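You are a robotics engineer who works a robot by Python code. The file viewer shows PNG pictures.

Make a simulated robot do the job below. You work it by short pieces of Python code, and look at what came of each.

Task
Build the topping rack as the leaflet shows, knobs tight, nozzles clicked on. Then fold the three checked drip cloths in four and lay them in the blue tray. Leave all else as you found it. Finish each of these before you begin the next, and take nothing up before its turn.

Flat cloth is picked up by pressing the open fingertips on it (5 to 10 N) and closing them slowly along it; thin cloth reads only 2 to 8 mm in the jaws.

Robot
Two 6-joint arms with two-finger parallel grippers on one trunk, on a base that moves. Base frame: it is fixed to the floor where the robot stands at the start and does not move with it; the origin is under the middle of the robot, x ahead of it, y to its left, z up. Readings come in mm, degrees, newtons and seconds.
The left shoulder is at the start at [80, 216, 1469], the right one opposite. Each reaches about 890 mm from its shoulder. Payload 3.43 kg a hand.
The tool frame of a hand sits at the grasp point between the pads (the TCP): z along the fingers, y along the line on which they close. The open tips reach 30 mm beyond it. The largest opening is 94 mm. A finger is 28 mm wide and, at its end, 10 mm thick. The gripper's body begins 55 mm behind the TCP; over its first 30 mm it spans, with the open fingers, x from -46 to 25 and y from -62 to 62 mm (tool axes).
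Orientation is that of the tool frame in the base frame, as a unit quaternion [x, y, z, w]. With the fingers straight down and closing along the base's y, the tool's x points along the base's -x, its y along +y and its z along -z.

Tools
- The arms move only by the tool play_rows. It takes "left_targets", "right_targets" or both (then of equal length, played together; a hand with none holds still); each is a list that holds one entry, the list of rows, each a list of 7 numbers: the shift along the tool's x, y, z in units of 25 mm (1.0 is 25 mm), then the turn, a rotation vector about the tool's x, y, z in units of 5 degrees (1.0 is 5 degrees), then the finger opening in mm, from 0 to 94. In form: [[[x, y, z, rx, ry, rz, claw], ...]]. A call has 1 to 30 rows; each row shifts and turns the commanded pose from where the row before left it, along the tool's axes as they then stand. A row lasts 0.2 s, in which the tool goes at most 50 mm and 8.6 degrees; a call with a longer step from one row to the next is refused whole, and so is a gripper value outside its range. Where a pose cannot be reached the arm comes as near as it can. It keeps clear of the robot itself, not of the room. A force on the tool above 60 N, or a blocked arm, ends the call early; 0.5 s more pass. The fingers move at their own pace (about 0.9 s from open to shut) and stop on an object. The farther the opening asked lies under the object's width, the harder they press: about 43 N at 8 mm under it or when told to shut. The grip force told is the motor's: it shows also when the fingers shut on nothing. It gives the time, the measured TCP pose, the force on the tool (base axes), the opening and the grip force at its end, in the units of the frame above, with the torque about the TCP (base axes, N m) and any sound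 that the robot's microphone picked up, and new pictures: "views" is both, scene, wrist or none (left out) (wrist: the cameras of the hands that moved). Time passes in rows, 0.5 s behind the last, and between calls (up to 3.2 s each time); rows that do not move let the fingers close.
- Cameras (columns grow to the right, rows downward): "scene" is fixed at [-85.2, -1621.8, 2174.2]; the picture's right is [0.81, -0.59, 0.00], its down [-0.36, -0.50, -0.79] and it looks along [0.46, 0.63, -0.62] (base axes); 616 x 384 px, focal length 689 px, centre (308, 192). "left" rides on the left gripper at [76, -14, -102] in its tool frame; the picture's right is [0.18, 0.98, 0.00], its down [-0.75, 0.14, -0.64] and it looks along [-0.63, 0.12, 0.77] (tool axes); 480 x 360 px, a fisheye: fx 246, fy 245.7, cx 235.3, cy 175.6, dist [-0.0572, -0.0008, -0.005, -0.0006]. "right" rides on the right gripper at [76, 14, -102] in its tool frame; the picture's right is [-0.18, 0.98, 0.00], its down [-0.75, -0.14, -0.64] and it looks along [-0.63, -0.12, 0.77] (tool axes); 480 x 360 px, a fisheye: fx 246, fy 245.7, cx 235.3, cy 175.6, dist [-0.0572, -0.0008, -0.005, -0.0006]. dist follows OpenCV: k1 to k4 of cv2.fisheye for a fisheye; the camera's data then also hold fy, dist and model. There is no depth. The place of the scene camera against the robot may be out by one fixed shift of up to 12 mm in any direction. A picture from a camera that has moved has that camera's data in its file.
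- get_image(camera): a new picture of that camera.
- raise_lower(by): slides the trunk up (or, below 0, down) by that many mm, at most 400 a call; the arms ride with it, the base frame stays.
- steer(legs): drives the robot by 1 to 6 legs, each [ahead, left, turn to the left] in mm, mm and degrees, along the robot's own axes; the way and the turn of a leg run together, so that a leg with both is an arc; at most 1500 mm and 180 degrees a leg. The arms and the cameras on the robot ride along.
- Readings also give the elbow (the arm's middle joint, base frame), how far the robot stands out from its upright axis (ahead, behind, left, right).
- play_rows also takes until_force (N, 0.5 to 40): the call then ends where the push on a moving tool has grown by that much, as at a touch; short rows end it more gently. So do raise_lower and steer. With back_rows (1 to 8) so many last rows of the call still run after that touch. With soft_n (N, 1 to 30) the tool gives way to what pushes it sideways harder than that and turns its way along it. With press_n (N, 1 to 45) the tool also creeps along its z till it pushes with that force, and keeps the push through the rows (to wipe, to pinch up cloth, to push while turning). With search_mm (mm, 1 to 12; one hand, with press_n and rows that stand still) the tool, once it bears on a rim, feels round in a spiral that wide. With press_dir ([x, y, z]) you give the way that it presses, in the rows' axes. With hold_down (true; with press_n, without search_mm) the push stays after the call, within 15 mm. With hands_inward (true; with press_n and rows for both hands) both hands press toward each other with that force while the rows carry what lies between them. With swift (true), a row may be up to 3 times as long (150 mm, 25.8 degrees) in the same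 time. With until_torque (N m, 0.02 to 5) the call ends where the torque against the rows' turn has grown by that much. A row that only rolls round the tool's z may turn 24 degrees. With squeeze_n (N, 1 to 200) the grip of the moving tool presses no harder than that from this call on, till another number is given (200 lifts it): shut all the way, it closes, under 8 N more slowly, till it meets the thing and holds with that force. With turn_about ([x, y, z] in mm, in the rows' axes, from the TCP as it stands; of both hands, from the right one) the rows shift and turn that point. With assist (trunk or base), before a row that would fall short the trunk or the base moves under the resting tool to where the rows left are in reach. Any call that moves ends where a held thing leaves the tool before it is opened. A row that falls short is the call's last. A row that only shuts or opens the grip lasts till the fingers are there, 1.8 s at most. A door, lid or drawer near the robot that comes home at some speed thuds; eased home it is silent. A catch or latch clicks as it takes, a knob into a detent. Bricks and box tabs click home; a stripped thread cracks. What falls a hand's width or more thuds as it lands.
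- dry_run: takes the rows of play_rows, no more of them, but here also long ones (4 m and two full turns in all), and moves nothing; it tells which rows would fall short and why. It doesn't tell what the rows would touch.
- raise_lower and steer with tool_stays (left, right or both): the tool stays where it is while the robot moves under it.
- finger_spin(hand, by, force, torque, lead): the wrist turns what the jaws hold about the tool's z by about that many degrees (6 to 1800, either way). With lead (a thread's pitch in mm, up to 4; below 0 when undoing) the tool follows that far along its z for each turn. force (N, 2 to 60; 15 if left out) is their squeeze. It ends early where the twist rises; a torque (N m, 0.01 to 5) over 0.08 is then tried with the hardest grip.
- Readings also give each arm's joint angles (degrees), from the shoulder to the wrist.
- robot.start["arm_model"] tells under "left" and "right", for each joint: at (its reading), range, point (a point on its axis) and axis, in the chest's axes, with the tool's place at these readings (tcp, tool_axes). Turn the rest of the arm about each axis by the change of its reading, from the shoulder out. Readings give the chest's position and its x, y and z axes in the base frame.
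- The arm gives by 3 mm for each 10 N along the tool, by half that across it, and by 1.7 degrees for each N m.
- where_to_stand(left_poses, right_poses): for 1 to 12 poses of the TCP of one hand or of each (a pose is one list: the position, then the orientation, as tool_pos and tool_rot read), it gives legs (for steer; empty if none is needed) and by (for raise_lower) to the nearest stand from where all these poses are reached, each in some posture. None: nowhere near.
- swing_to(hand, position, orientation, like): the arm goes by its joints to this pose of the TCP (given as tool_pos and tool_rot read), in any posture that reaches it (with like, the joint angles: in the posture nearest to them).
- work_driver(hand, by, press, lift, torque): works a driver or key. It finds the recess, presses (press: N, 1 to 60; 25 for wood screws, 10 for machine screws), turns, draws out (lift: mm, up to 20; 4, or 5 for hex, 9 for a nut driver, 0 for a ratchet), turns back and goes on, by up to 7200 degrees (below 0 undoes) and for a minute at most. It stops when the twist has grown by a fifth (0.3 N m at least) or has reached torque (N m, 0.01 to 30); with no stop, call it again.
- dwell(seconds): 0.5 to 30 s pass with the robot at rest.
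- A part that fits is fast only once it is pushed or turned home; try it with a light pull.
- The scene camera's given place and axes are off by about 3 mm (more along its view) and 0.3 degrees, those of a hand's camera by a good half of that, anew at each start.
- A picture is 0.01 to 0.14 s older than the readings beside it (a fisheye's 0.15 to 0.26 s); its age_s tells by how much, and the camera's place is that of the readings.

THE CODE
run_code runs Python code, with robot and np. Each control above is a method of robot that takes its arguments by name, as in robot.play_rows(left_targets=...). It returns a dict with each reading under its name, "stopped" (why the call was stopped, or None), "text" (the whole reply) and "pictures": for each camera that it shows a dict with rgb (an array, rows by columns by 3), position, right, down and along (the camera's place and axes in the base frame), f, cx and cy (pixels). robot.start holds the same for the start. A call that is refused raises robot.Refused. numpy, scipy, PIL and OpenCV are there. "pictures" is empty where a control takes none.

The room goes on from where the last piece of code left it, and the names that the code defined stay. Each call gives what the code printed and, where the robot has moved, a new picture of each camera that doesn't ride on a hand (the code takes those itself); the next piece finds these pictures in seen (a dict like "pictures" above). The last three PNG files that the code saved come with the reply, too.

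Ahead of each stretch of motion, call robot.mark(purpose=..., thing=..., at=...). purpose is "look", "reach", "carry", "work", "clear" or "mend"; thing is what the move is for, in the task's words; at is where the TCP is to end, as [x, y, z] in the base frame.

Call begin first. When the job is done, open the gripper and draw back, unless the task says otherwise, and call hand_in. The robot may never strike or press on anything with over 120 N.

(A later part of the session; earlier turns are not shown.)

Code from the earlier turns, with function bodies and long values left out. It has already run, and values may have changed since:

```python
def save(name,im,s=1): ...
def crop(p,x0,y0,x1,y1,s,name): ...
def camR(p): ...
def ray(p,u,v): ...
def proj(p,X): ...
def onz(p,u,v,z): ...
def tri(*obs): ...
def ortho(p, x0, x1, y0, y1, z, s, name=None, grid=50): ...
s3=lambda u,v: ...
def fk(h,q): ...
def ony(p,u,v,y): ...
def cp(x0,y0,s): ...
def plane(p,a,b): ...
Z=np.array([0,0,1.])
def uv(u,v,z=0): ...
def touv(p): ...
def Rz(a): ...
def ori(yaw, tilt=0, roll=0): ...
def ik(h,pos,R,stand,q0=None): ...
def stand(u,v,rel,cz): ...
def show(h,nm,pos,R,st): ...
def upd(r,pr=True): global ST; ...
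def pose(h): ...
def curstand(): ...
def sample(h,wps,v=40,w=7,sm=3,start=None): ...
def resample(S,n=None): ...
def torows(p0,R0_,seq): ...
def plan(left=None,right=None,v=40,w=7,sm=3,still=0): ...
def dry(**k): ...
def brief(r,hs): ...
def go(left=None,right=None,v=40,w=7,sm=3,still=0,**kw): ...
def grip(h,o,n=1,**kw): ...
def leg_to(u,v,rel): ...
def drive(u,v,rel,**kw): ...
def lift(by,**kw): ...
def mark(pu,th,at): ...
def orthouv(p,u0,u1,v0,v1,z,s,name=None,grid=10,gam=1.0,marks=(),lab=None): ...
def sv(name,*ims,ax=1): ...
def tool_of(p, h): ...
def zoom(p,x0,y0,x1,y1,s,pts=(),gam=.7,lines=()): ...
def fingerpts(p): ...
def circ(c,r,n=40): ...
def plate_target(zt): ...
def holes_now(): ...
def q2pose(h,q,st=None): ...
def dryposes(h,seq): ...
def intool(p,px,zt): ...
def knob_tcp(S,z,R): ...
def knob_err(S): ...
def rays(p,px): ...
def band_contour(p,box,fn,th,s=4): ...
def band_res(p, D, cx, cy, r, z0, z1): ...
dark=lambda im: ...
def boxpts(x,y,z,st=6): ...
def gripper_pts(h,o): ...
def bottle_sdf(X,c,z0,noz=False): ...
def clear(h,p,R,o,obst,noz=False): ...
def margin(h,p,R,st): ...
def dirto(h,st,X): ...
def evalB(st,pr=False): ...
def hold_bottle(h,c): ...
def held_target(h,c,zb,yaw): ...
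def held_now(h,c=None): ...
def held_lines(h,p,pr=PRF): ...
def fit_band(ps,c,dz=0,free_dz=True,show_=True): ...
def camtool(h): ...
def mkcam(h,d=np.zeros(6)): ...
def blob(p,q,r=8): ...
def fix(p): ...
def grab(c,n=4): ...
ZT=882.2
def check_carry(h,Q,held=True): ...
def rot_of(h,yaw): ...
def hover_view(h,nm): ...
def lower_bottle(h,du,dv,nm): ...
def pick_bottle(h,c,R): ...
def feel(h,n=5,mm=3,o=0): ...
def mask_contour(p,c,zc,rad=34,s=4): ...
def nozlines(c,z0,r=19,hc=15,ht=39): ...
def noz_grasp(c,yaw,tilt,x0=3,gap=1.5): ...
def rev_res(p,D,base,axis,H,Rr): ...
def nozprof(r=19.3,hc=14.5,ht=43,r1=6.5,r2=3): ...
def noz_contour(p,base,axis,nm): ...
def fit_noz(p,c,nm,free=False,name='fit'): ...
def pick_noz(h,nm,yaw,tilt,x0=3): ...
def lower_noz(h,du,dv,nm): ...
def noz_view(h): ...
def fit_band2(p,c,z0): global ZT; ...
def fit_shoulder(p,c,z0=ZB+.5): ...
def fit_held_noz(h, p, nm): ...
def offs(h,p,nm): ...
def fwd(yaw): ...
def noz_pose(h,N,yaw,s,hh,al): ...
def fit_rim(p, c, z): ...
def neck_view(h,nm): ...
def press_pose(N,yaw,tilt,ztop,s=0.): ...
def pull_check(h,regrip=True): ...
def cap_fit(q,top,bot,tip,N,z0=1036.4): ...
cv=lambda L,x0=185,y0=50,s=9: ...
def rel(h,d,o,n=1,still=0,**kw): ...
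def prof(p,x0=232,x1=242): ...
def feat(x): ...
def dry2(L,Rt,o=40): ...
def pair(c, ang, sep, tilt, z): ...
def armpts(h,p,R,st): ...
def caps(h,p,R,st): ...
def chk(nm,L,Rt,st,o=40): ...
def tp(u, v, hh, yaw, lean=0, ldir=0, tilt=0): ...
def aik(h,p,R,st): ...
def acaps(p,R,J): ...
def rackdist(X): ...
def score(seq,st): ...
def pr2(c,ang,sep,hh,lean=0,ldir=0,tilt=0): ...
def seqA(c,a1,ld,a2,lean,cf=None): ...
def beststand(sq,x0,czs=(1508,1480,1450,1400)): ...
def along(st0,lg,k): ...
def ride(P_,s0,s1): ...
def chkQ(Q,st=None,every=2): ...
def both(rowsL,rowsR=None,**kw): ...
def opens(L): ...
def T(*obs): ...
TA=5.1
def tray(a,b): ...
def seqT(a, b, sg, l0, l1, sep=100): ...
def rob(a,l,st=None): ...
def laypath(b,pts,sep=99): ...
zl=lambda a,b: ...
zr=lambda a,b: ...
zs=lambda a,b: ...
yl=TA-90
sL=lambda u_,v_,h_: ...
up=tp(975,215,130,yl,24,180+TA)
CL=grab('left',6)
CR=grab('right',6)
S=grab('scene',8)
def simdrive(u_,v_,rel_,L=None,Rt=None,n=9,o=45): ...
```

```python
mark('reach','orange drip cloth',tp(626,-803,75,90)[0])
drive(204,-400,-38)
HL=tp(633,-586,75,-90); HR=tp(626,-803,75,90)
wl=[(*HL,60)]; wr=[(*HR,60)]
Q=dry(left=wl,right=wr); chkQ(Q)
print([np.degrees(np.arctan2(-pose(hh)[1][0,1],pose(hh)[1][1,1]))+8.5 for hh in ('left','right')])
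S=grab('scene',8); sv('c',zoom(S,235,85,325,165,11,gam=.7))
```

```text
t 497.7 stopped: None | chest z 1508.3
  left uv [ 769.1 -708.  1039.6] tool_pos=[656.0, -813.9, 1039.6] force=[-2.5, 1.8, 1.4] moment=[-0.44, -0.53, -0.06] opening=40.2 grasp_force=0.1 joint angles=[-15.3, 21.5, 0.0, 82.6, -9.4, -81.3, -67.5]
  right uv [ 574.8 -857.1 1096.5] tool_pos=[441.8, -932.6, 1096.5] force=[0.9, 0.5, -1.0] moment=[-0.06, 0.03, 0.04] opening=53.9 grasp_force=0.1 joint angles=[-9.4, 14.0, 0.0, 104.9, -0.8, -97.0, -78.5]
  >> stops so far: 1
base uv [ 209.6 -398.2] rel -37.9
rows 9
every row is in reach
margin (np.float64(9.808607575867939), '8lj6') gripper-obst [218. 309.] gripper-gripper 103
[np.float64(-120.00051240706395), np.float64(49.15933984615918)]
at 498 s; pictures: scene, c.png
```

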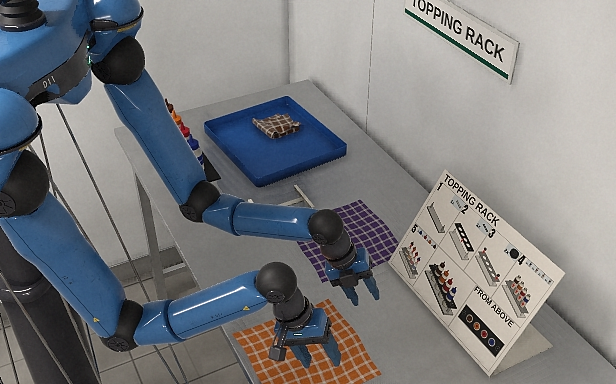

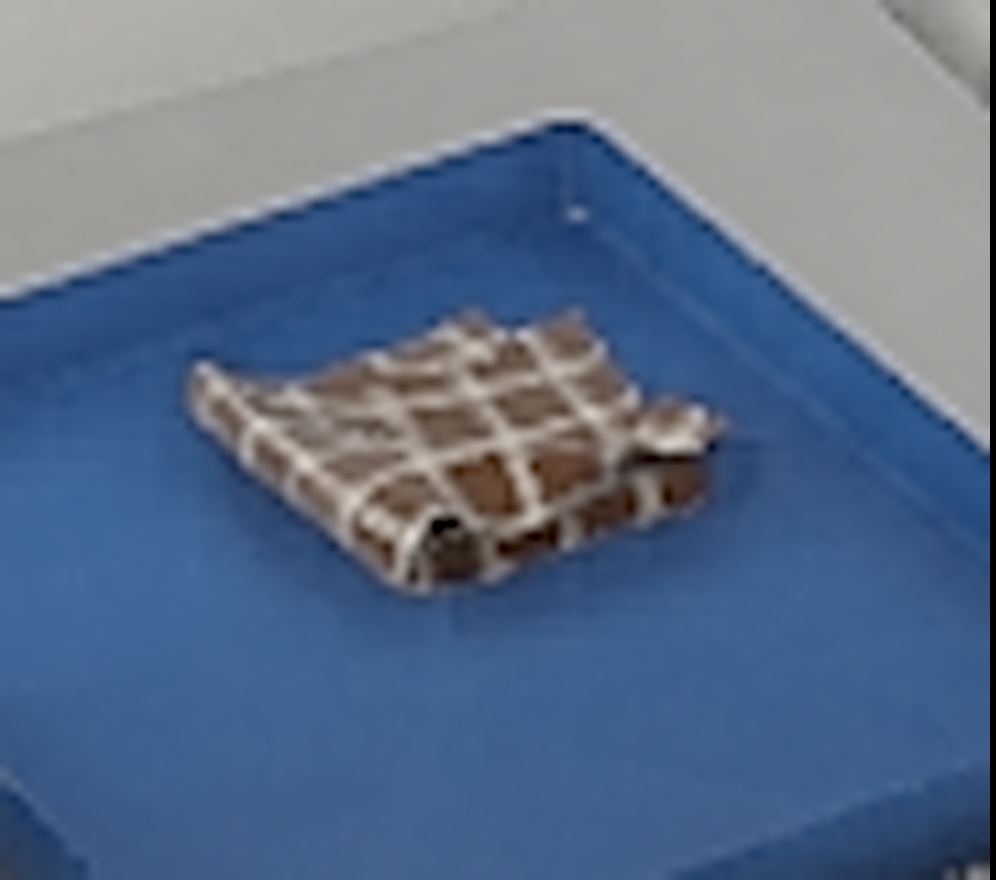

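```python
go(left=wl,right=wr,still=2)
CL=grab('left',6); CR=grab('right',6)
sv('a',orthouv(CL,470,790,-700,-530,ZT+1.5,3,grid=10,lab=50),orthouv(CR,470,790,-860,-690,ZT+1.5,3,grid=10,lab=50))
for hh in ('left','right'): print(hh,np.degrees(pose(hh)[1][2,:2]).round(2).tolist())
```

```text
t 500.5 stopped: None | chest z 1508.3
  left uv [ 631.6 -587.9  987.3] tool_pos=[537.8, -674.8, 987.3] force=[-1.3, -0.2, -0.6] moment=[-0.06, -0.4, -0.05] opening=60.1 grasp_force=0.0 joint angles=[-15.7, 4.6, 0.0, 99.7, -0.1, -104.1, -36.8]
  right uv [ 625.3 -805.   987.1] tool_pos=[499.4, -888.6, 987.1] force=[-1.3, 0.1, 1.2] moment=[-0.11, -0.18, -0.03] opening=59.9 grasp_force=0.1 joint angles=[-17.0, 27.5, 0.0, 67.1, 0.1, -94.4, -110.8]
  >> left joints allow a turn about the tool's z of: [130.0, -200.0] | right joints allow a turn about the tool's z of: [280.0, -60.0] | stops so far: 1
left [-0.15, 0.17]
right [-0.1, -0.24]
at 501 s; pictures: scene, a.png
```

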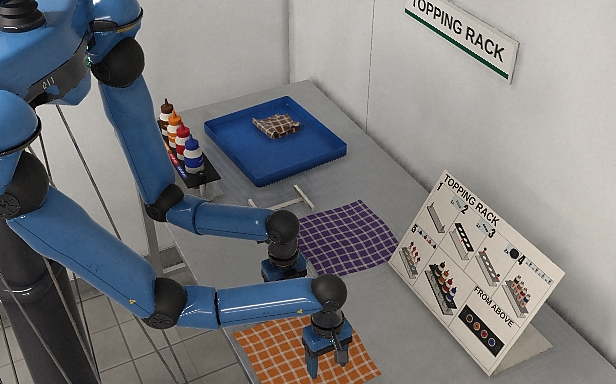

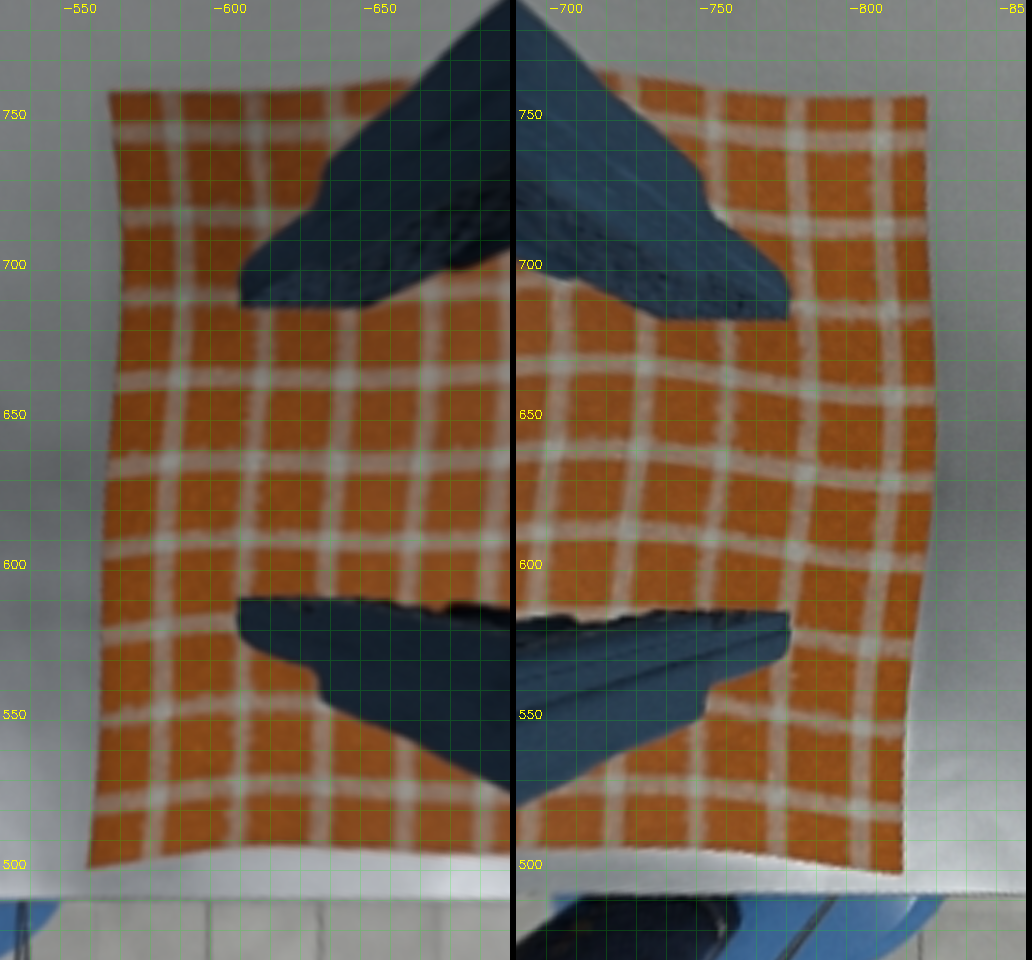

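```python
def pinch(PL,PR,nm,o=56,f=7,hh=14):
    mark('reach',nm,PR[0])
    go(left=[(PL[0]+Z*hh,PL[1],o,25),(*PL,o,8)],right=[(PR[0]+Z*hh,PR[1],o,25),(*PR,o,8)],sm=2)
    mark('work',nm,PR[0]-Z*3)
    both(opens([o,o,o-10,o-20,o-30,o-40,0,0]),press_n=f)
pL=np.array([631,-588.]); pR=np.array([623.5,-803.])
pinch(tp(*pL,4,-92),tp(*pR,4,88),'orange drip cloth')
CL=grab('left',4); CR=grab('right',4)
sv('a',orthouv(CL,470,790,-700,-530,ZT+1.5,3,grid=10,lab=50),orthouv(CR,470,790,-860,-690,ZT+1.5,3,grid=10,lab=50))
```

```text
t 502.6 stopped: None | chest z 1508.3
  left uv [ 630.7 -586.5  916.8] tool_pos=[537.1, -673.3, 916.8] force=[-0.3, 0.8, -1.7] moment=[-0.37, -0.14, 0.11] opening=57.1 grasp_force=0.0 joint angles=[-15.6, 4.4, 0.0, 87.2, 0.1, -92.0, -38.1]
  right uv [ 623.4 -802.4  916.1] tool_pos=[498.0, -885.7, 916.1] force=[-0.9, 0.2, 0.0] moment=[0.01, -0.05, 0.01] opening=56.9 grasp_force=0.1 joint angles=[-17.2, 29.6, 0.0, 50.6, 0.2, -80.3, -108.5]
  >> left joints allow a turn about the tool's z of: [130.0, -210.0] | right joints allow a turn about the tool's z of: [280.0, -60.0] | stops so far: 1
t 519.9 stopped: None | chest z 1508.3
  left uv [ 630.6 -587.3  911.7] tool_pos=[536.9, -674.1, 911.7] force=[0.9, 1.4, 5.8] moment=[-0.35, -0.06, -0.14] opening=2.4 grasp_force=42.9 joint angles=[-15.7, 4.6, 0.0, 86.0, -0.2, -90.7, -38.3]
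  right uv [ 624.5 -802.4  911.3] tool_pos=[499.0, -885.9, 911.3] force=[-1.3, 0.0, 7.9] moment=[0.07, 0.09, 0.0] opening=2.5 grasp_force=28.9 joint angles=[-17.4, 30.2, 0.0, 48.6, -0.4, -78.5, -108.1]
  >> left joints allow a turn about the tool's z of: [130.0, -210.0] | right joints allow a turn about the tool's z of: [280.0, -60.0] | stops so far: 1
at 520 s; pictures: scene, a.png
```

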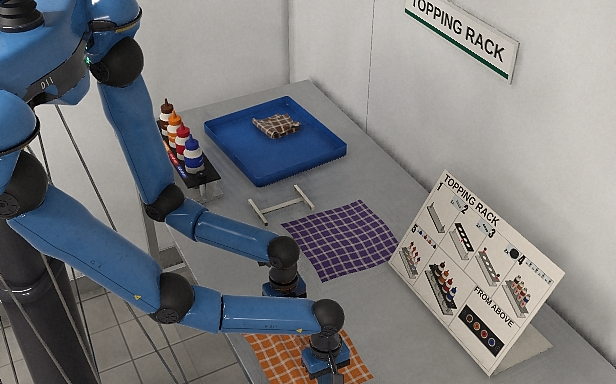

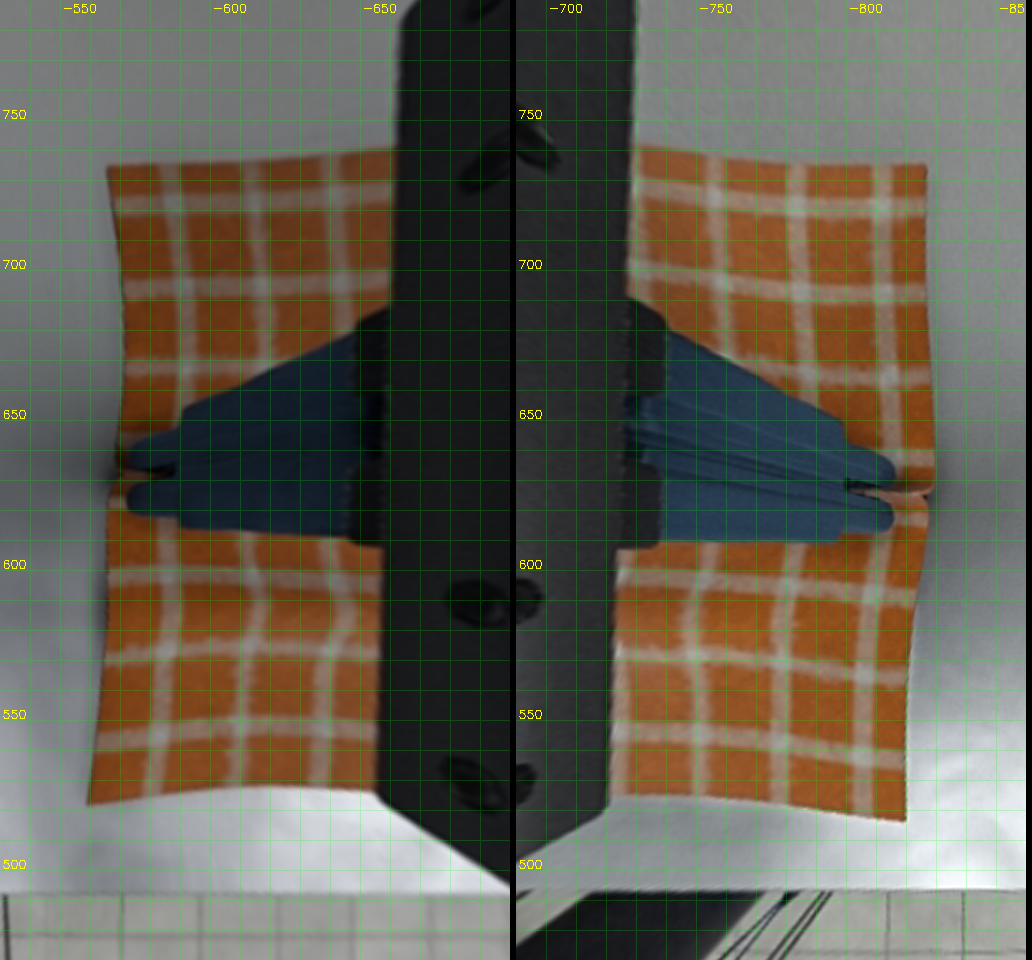

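```python
def fold1(path,pL,pR,ang=-2):
    c=(pL+pR)/2; sep=np.linalg.norm(pL-pR); W=[(pr2((u_,c[1]),ang,sep,h_,le,180+ang),o_,sp) for u_,h_,le,o_,sp in path]
    return [(*w[0],o_,sp) for w,o_,sp in W],[(*w[1],o_,sp) for w,o_,sp in W]
pL=np.array([630.6,-587.5]); pR=np.array([624.5,-802.2])
wl,wr=fold1([(630,50,1,0,16),(645,120,7,0,22),(684,139,10,0,14)],pL,pR,-1.7)
Q=plan(wl,wr,sm=2)[1]; chkQ(Q)
mark('work','orange drip cloth',wr[-1][0])
go(left=wl,right=wr,sm=2,still=3)
CL=grab('left',4); CR=grab('right',4)
sv('a',zoom(CL,170,30,290,210,5,gam=.7),zoom(CR,190,30,310,210,5,gam=.7))
```

```text
margin (np.float64(6.170477400271821), '8lj6') gripper-obst [290. 295.] gripper-gripper 114
t 522.8 stopped: None | chest z 1508.3
  left uv [ 682.8 -587.2 1048.1] tool_pos=[588.5, -681.7, 1048.1] force=[-1.9, 1.2, -1.7] moment=[-0.27, -0.32, -0.05] opening=2.4 grasp_force=43.2 joint angles=[-13.6, 8.0, 0.0, 106.0, -7.8, -107.6, -42.9]
  right uv [ 675.2 -803.2 1047.2] tool_pos=[549.1, -894.2, 1047.2] force=[-0.5, 0.5, -0.7] moment=[-0.08, 0.08, 0.02] opening=2.5 grasp_force=29.1 joint angles=[-17.8, 30.7, 0.0, 72.0, 3.4, -93.9, -107.9]
  >> left joints allow a turn about the tool's z of: [130.0, -210.0] | right joints allow a turn about the tool's z of: [280.0, -60.0] | stops so far: 1
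at 524 s; pictures: scene, a.png
```

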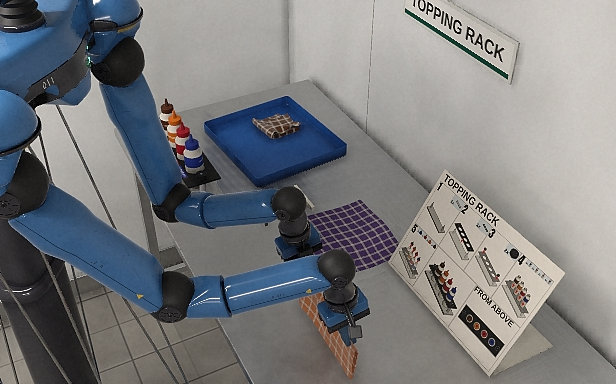

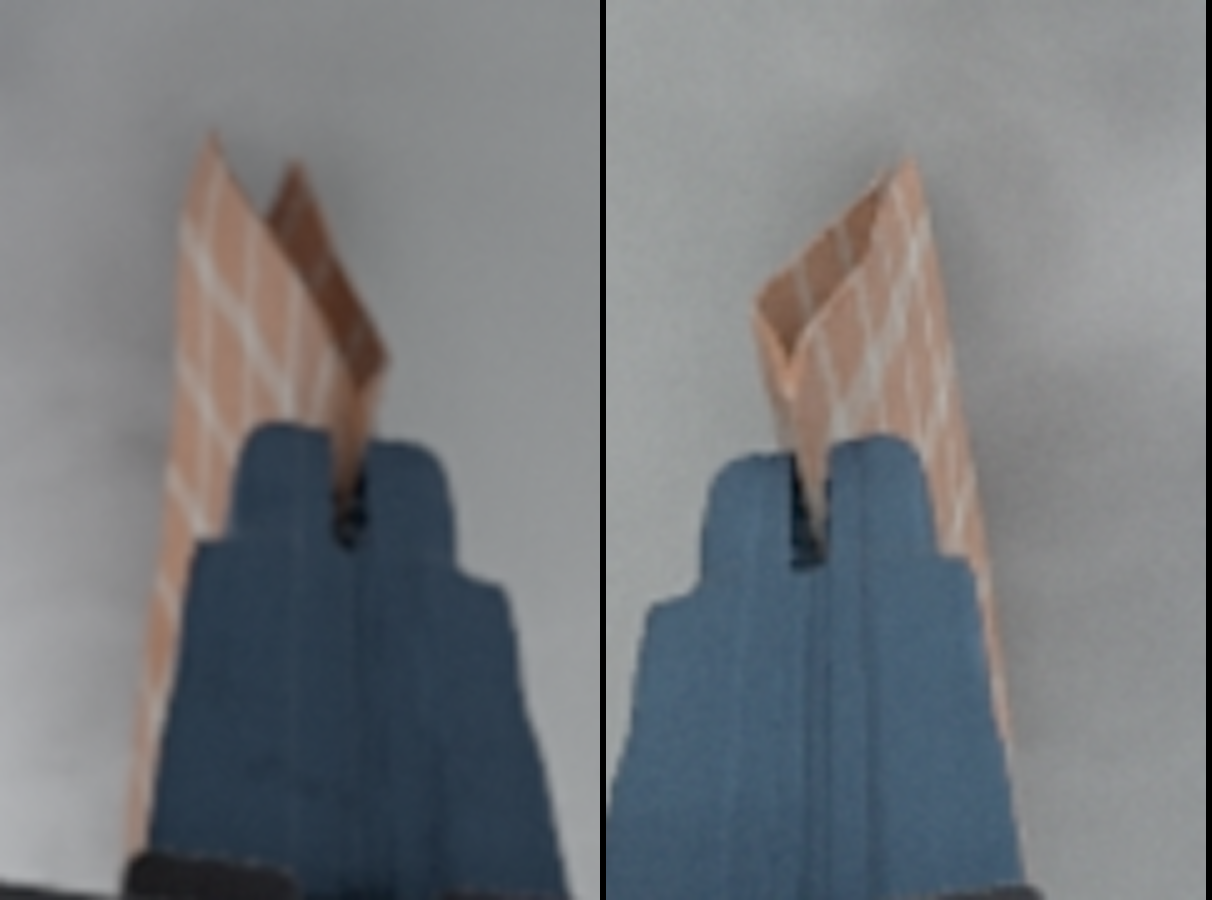

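```python
wl,wr=fold1([(668,123,12,0,14),(630,100,14,0,18),(588,58,17,0,18),(560,22,19,0,14),(550,12,20,0,8)],pL,pR,-1.7)
Q=plan(wl,wr,sm=2)[1]; chkQ(Q)
mark('work','orange drip cloth',wr[-1][0])
go(left=wl,right=wr,sm=2,still=2)
CL=grab('left',4); CR=grab('right',4)
sv('a',orthouv(CL,490,720,-700,-530,ZT+2,3,grid=10,lab=50),orthouv(CR,490,720,-860,-690,ZT+2,3,grid=10,lab=50))
```

```text
margin (np.float64(7.368400324398252), '0lj6') gripper-obst [309. 319.] gripper-gripper 115
t 527.4 stopped: None | chest z 1508.3
  left uv [ 543.3 -586.8  923.1] tool_pos=[450.6, -660.7, 923.1] force=[-0.5, 0.7, 1.0] moment=[-0.13, -0.12, -0.15] opening=2.4 grasp_force=43.1 joint angles=[-39.0, -6.7, 0.0, 98.3, -19.0, -86.6, -14.6]
  right uv [ 536.4 -801.9  921.9] tool_pos=[412.0, -872.4, 921.9] force=[1.1, 0.2, 0.5] moment=[0.27, 0.16, 0.0] opening=2.5 grasp_force=28.5 joint angles=[-9.1, 2.8, 0.0, 87.8, 9.3, -72.6, -118.2]
  >> left joints allow a turn about the tool's z of: [150.0, -180.0] | right joints allow a turn about the tool's z of: [290.0, -50.0] | stops so far: 1
at 527 s; pictures: scene, a.png
```

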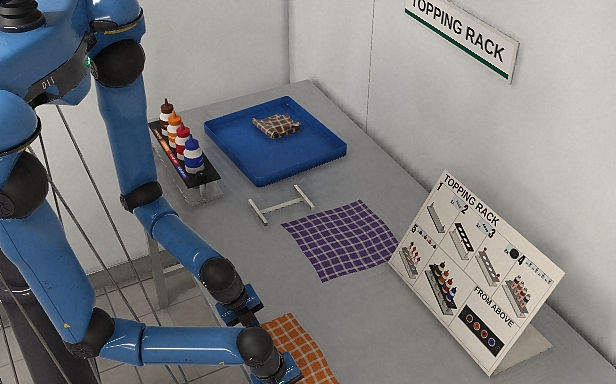

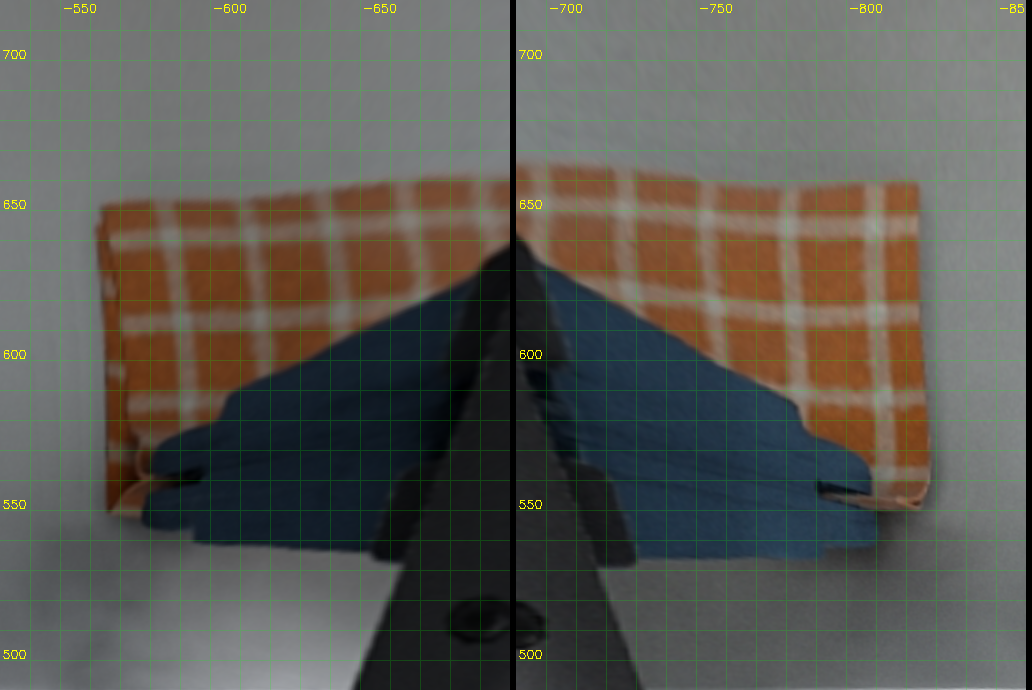

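```python
c2=(595,-694)
H2=pr2(c2,-90,101,60,tilt=3); M2=pr2((565,-694),-45,165,70,8,180,tilt=2)
wl,wr=fold1([(542,34,20,34,12),(542,58,17,44,20)],pL,pR,-1.7)
wl+=[(*M2[0],56),(*H2[0],56)]; wr+=[(*M2[1],56),(*H2[1],56)]
mark('clear','orange drip cloth',wr[1][0])
both(opens([28,28]))
Q=dry(left=wl,right=wr,sm=2); chkQ(Q)
```

```text
t 532.8 stopped: None | chest z 1508.3
  left uv [ 543.3 -587.   922.8] tool_pos=[450.6, -660.9, 922.8] force=[-0.5, 0.6, 0.7] moment=[-0.09, -0.15, -0.14] opening=28.4 grasp_force=0.0 joint angles=[-39.0, -6.6, 0.0, 98.3, -19.0, -86.5, -14.6]
  right uv [ 536.7 -802.1  921.6] tool_pos=[412.2, -872.6, 921.6] force=[1.1, 0.0, 0.0] moment=[0.27, 0.14, 0.01] opening=28.5 grasp_force=0.1 joint angles=[-9.1, 2.9, 0.0, 87.7, 9.3, -72.6, -118.3]
  >> left joints allow a turn about the tool's z of: [150.0, -180.0] | right joints allow a turn about the tool's z of: [290.0, -50.0] | stops so far: 1
rows 18
every row is in reach
margin (np.float64(8.659579922772373), '17arms') gripper-obst [276. 402.] gripper-gripper 13
at 533 s; pictures: scene
```

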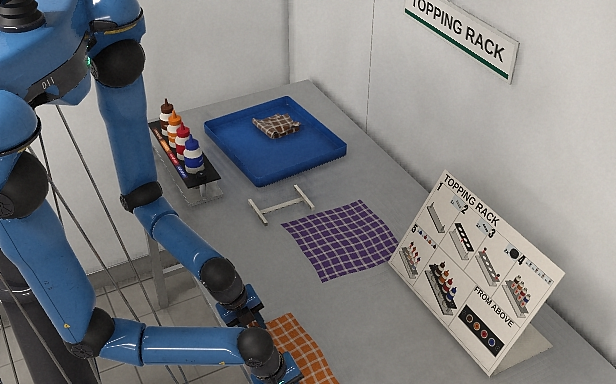

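```python
mark('reach','orange drip cloth',H2[1][0])
go(left=wl,right=wr,sm=2,still=2)
CL=grab('left',4); CR=grab('right',4)
sv('b',zoom(CL,60,40,420,240,2,gam=.8),zoom(CR,60,40,420,240,2,gam=.8))
sv('a',orthouv(CL,560,700,-860,-530,ZT+2,3,grid=10,lab=50),orthouv(CR,490,630,-860,-530,ZT+2,3,grid=10,lab=50),ax=0)
```

```text
t 537.2 stopped: None | chest z 1508.3
  left uv [ 646.4 -694.4  972.5] tool_pos=[536.7, -782.3, 972.5] force=[0.7, 2.6, 0.1] moment=[-0.48, -0.02, -0.11] opening=56.4 grasp_force=0.1 joint angles=[-20.8, 21.4, 0.0, 73.9, 2.2, -97.0, -121.0]
  right uv [ 542.5 -693.2  972.3] tool_pos=[434.1, -765.8, 972.3] force=[-0.4, -0.1, -0.4] moment=[-0.05, -0.12, -0.05] opening=54.5 grasp_force=0.0 joint angles=[-27.4, 6.9, 0.0, 94.0, 0.4, -97.9, -10.5]
  >> left joints allow a turn about the tool's z of: [50.0, -150.0] | right joints allow a turn about the tool's z of: [150.0, -160.0] | stops so far: 1
at 537 s; pictures: scene, b.png, a.png
```

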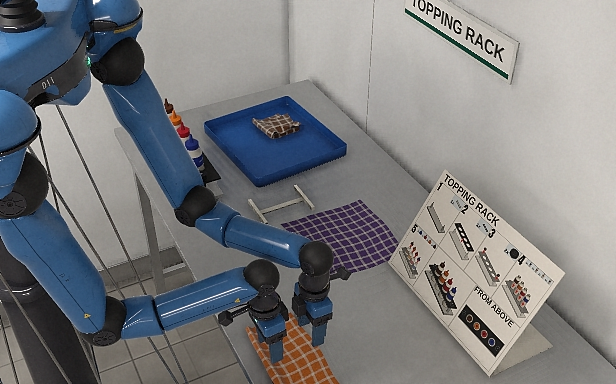

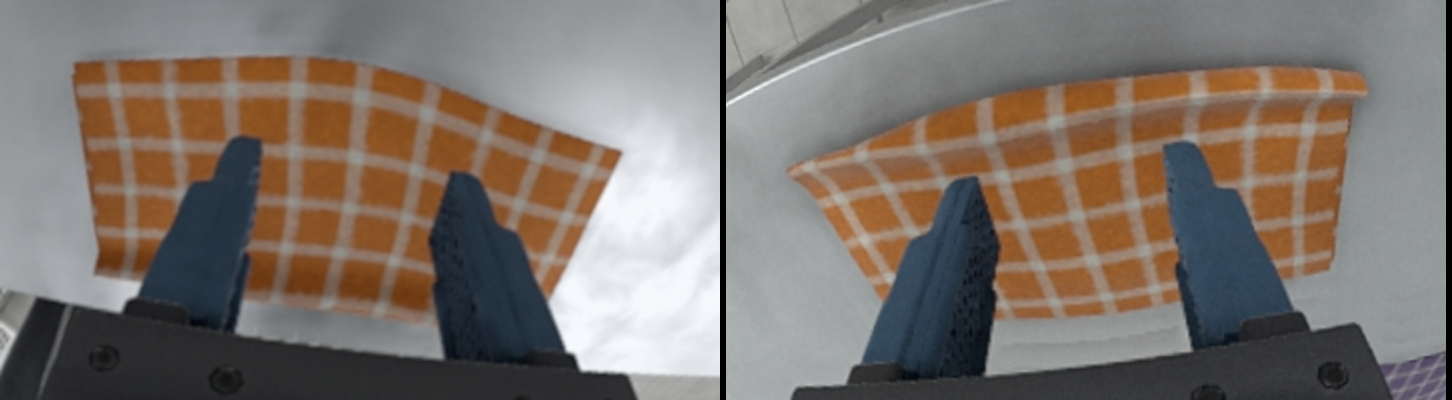

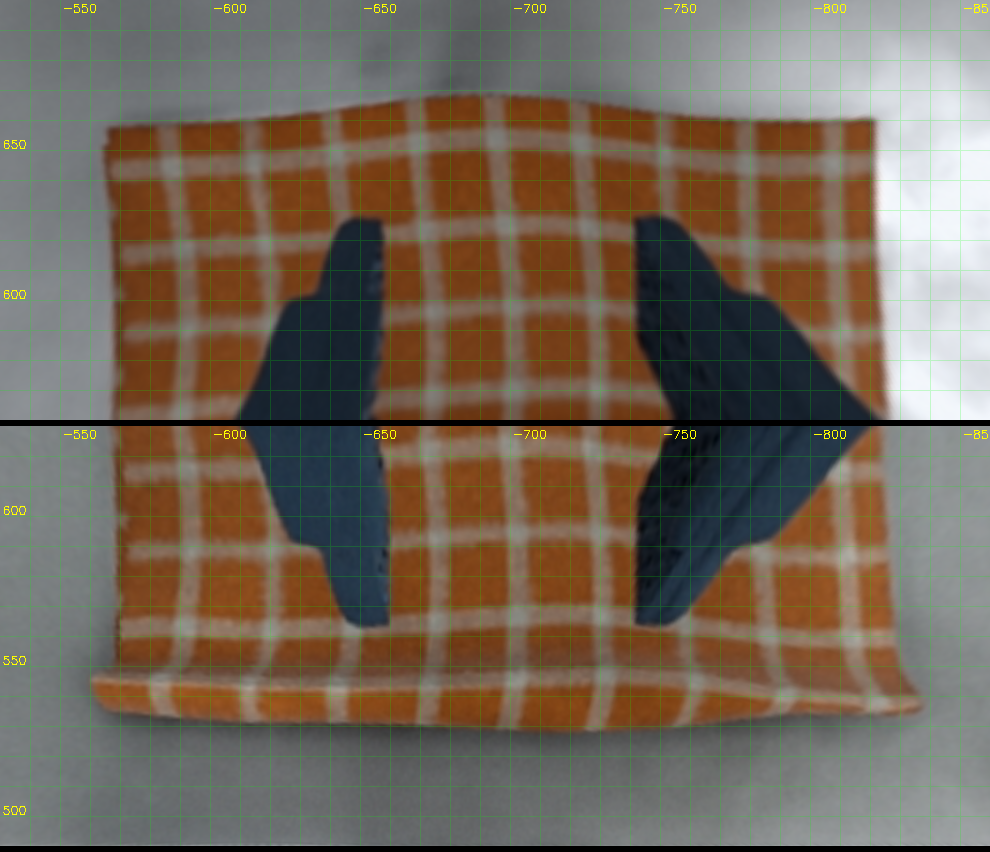

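```python
fL=lambda u_,h_:tp(u_,-693.5,h_,-180,tilt=3); fR=lambda u_,h_:tp(u_,-696,h_,0,tilt=3)
wl=[(*fL(668,32),56,18),(*fL(665,14),56,10),(*fL(643,11),56,7)]; wr=[(*fR(566,32),56,18),(*fR(563,12),56,10),(*fR(538,11),56,7)]
Q=plan(wl,wr,sm=2)[1]; chkQ(Q)
mark('reach','orange drip cloth',wr[-1][0])
go(left=wl,right=wr,sm=2,still=2)
CL=grab('left',4); CR=grab('right',4)
sv('b',zoom(CL,60,40,420,240,3,gam=.8),zoom(CR,60,40,420,240,3,gam=.8),ax=0)
sv('a',orthouv(CL,560,700,-860,-530,ZT+2,3,grid=10,lab=50),orthouv(CR,490,630,-860,-530,ZT+2,3,grid=10,lab=50),ax=0)
```

```text
margin (np.float64(7.496515931258635), '1arms') gripper-obst [236. 378.] gripper-gripper 12
t 539.4 stopped: None | chest z 1508.3
  left uv [ 644.6 -693.2  923.2] tool_pos=[535.1, -780.9, 923.2] force=[0.0, 1.5, -0.7] moment=[-0.3, -0.31, 0.0] opening=56.4 grasp_force=0.1 joint angles=[-20.8, 21.8, 0.0, 64.5, 2.6, -87.7, -121.8]
  right uv [ 536.9 -696.4  923.1] tool_pos=[428.1, -768.1, 923.1] force=[1.1, -0.6, 0.3] moment=[0.2, 0.3, 0.14] opening=54.5 grasp_force=0.1 joint angles=[-26.6, 6.3, 0.0, 86.1, 0.9, -89.5, -11.1]
  >> left joints allow a turn about the tool's z of: [50.0, -290.0] | right joints allow a turn about the tool's z of: [180.0, -160.0] | stops so far: 1
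at 539 s; pictures: scene, b.png, a.png
```

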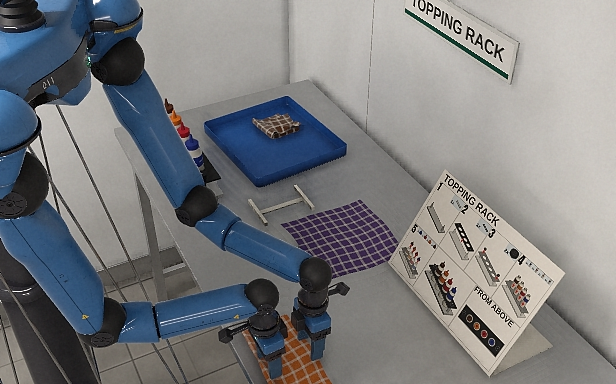

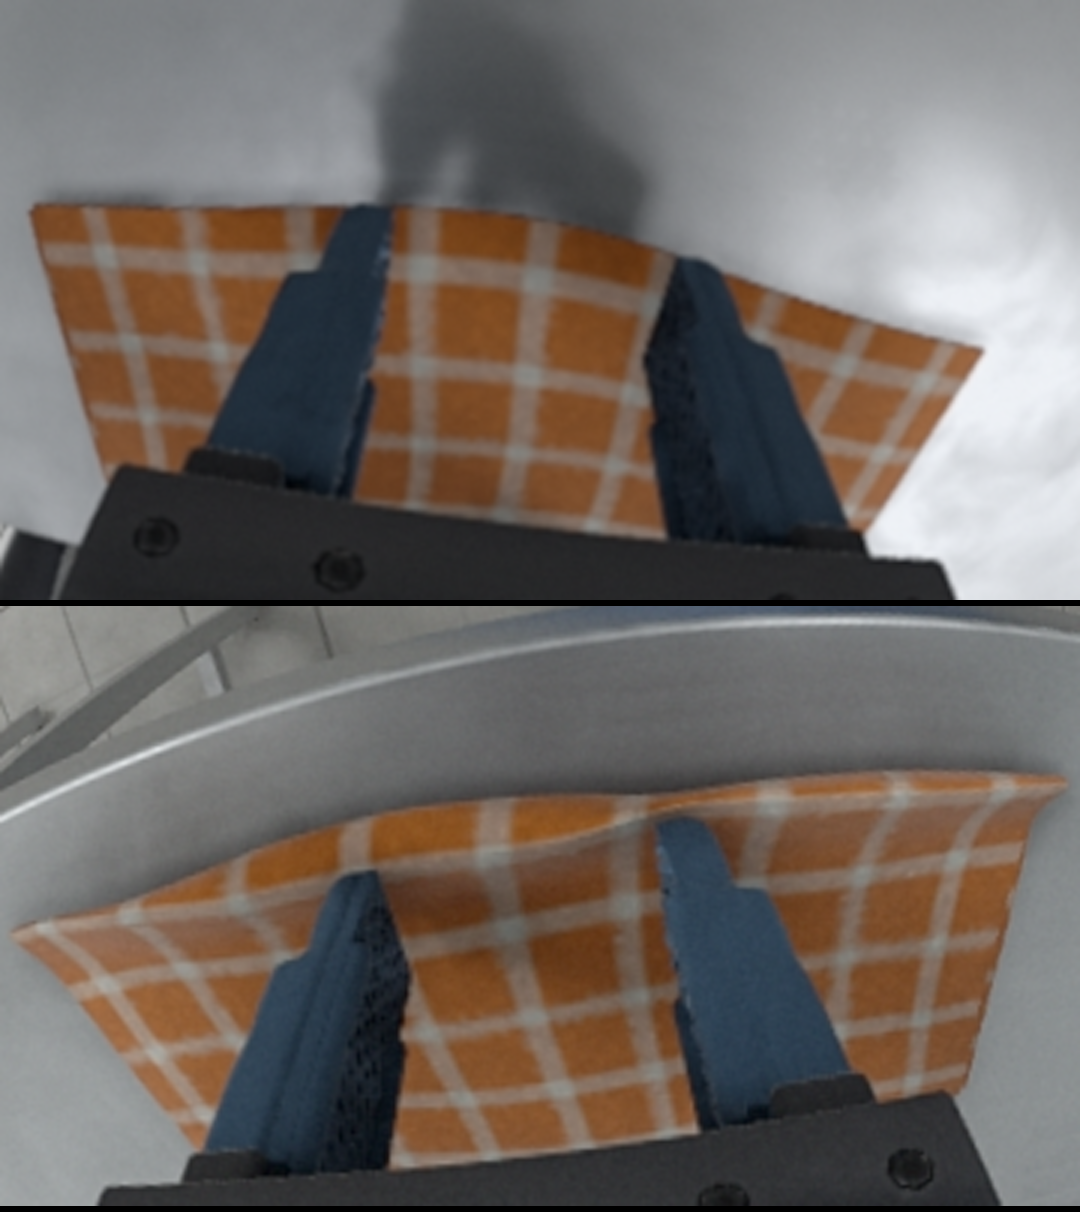

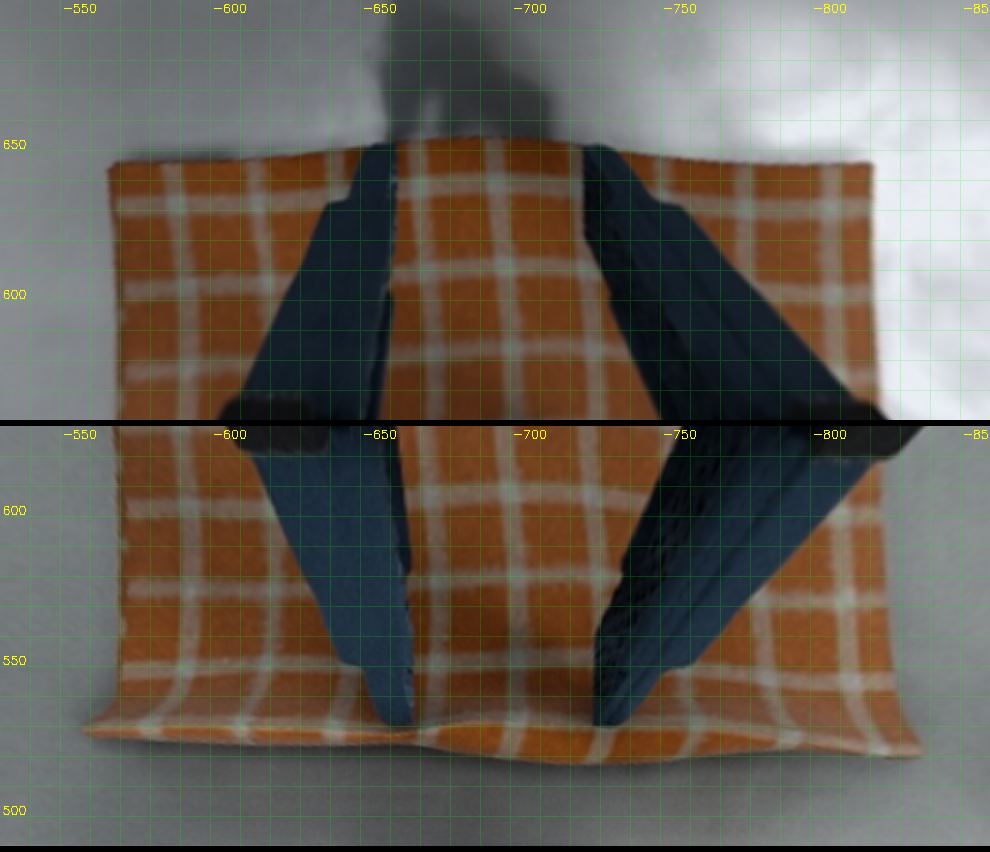

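```python
mark('work','orange drip cloth',fR(512,9)[0])
go(left=[(*fL(637,4),56,6)],sm=1)
grip('left',56,n=1,press_n=6,hold_down=True)
go(right=[(*fR(533,11),84,3),(*fR(522,9),84,5),(*fR(510,8),84,5)],sm=1,still=2)
CL=grab('left',4); CR=grab('right',4)
sv('b',zoom(CL,60,40,420,240,3,gam=.8),zoom(CR,60,40,420,240,3,gam=.8),ax=0)
sv('a',orthouv(CL,560,700,-860,-530,ZT+2,3,grid=10,lab=50),orthouv(CR,490,630,-860,-530,ZT+2,3,grid=10,lab=50),ax=0)
```

```text
t 540.3 stopped: None | chest z 1508.3
  left uv [ 638.1 -693.3  916.5] tool_pos=[528.6, -780.0, 916.5] force=[-1.9, 1.7, 3.4] moment=[-0.27, -0.41, 0.06] opening=56.4 grasp_force=0.1 joint angles=[-21.4, 21.5, 0.0, 63.7, 2.6, -86.6, -120.8]
  >> left joints allow a turn about the tool's z of: [50.0, -290.0] | stops so far: 1
t 540.8 stopped: None | chest z 1508.3
  left uv [ 638.2 -693.3  914.5] tool_pos=[528.7, -780.0, 914.5] force=[0.2, 0.8, 2.6] moment=[-0.14, -0.24, 0.04] opening=56.4 grasp_force=0.1 joint angles=[-21.4, 21.6, 0.0, 63.3, 2.7, -86.2, -120.8]
  >> left joints allow a turn about the tool's z of: [50.0, -290.0] | stops so far: 1
t 542.7 stopped: None | chest z 1508.3
  right uv [ 508.  -695.1  920.4] tool_pos=[399.7, -762.6, 920.4] force=[0.5, 0.0, 0.1] moment=[-0.03, -0.09, 0.01] opening=83.5 grasp_force=0.2 joint angles=[-26.1, 1.6, 0.0, 91.0, 0.5, -89.6, -11.6]
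  >> right joints allow a turn about the tool's z of: [180.0, -160.0] | stops so far: 1
at 543 s; pictures: scene, b.png, a.png
```

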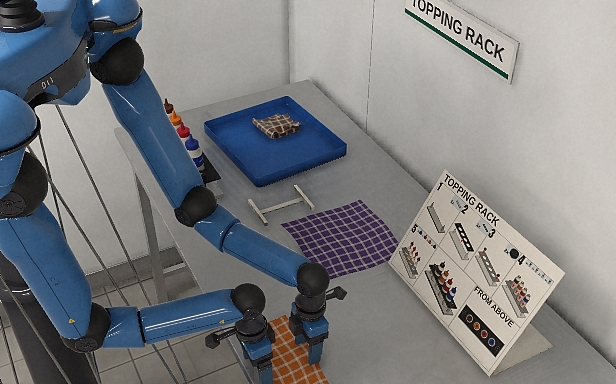

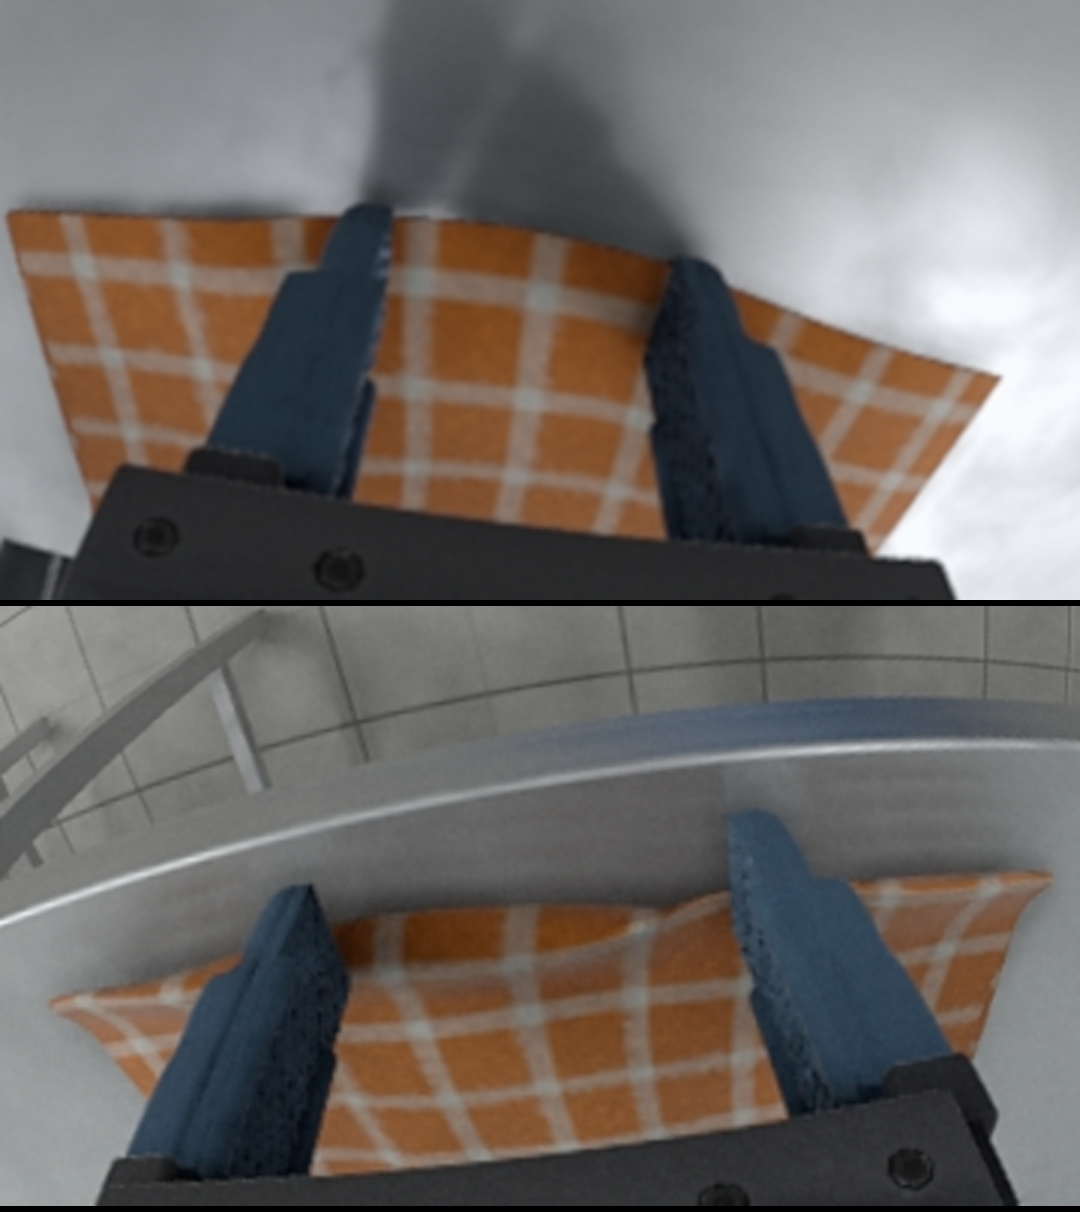

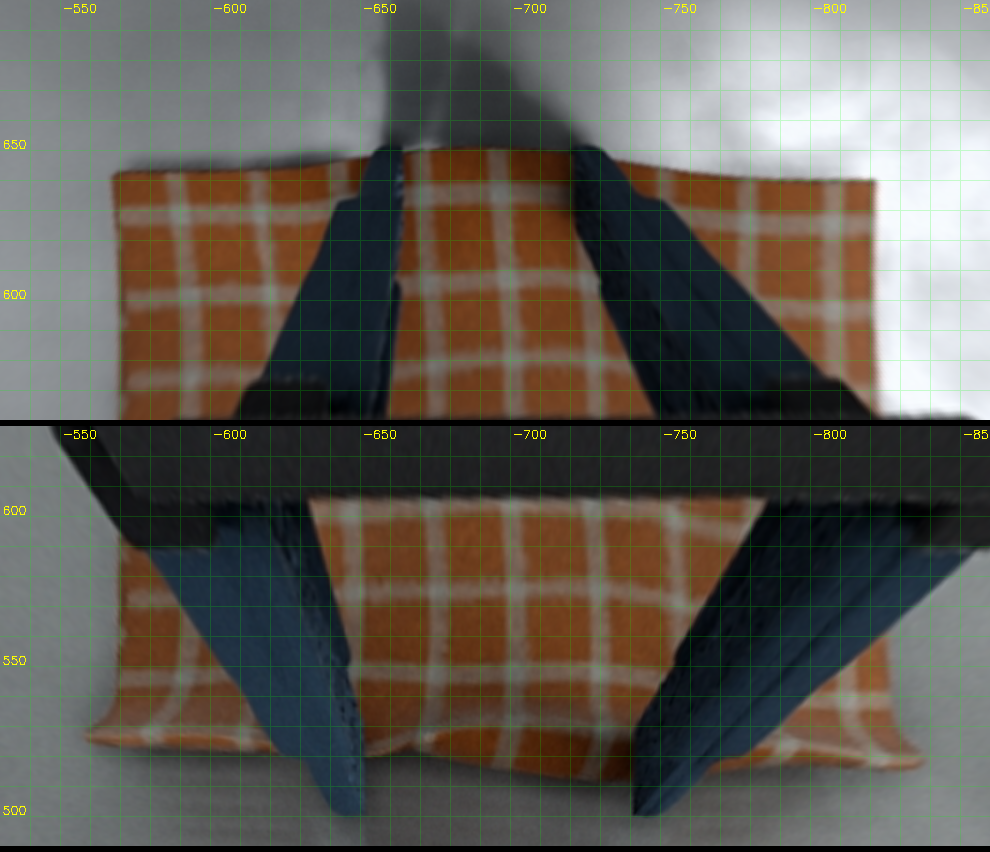

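```python
mark('reach','orange drip cloth',fR(534,5)[0])
go(right=[(*fR(512,26),70,10),(*fR(534,27),56,10),(*fR(534,6),56,7)],sm=1)
mark('work','orange drip cloth',fR(534,0)[0])
both(opens([56,56,46,36,26,16,0,0]),press_n=8)
CL=grab('left',4); CR=grab('right',4)
sv('b',zoom(CL,60,40,420,240,3,gam=.8),zoom(CR,60,40,420,240,3,gam=.8),ax=0)
sv('a',orthouv(CL,560,700,-860,-530,ZT+2,3,grid=10,lab=50),orthouv(CR,490,630,-860,-530,ZT+2,3,grid=10,lab=50),ax=0)
```

```text
t 544.5 stopped: None | chest z 1508.3
  right uv [ 532.1 -696.   917.7] tool_pos=[423.4, -767.0, 917.7] force=[0.0, -0.7, 1.4] moment=[0.15, -0.13, 0.21] opening=56.5 grasp_force=0.1 joint angles=[-26.6, 5.8, 0.0, 85.7, 0.6, -88.8, -11.1]
  >> right joints allow a turn about the tool's z of: [140.0, -160.0] | stops so far: 1
t 553.0 stopped: None | chest z 1508.3
  left uv [ 637.4 -693.9  912.3] tool_pos=[527.8, -780.5, 912.3] force=[0.5, 2.2, 8.4] moment=[-0.28, -0.11, 0.03] opening=2.5 grasp_force=36.7 joint angles=[-21.6, 22.1, 0.0, 62.0, 2.4, -85.6, -120.6]
  right uv [ 533.5 -695.9  912.3] tool_pos=[424.8, -767.1, 912.3] force=[0.5, -0.5, 8.7] moment=[0.15, -0.27, 0.11] opening=4.3 grasp_force=8.6 joint angles=[-26.6, 5.8, 0.0, 84.6, 0.6, -87.1, -11.1]
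  >> left joints allow a turn about the tool's z of: [50.0, -170.0] | right joints allow a turn about the tool's z of: [180.0, -160.0] | stops so far: 1
at 553 s; pictures: scene, b.png, a.png
```

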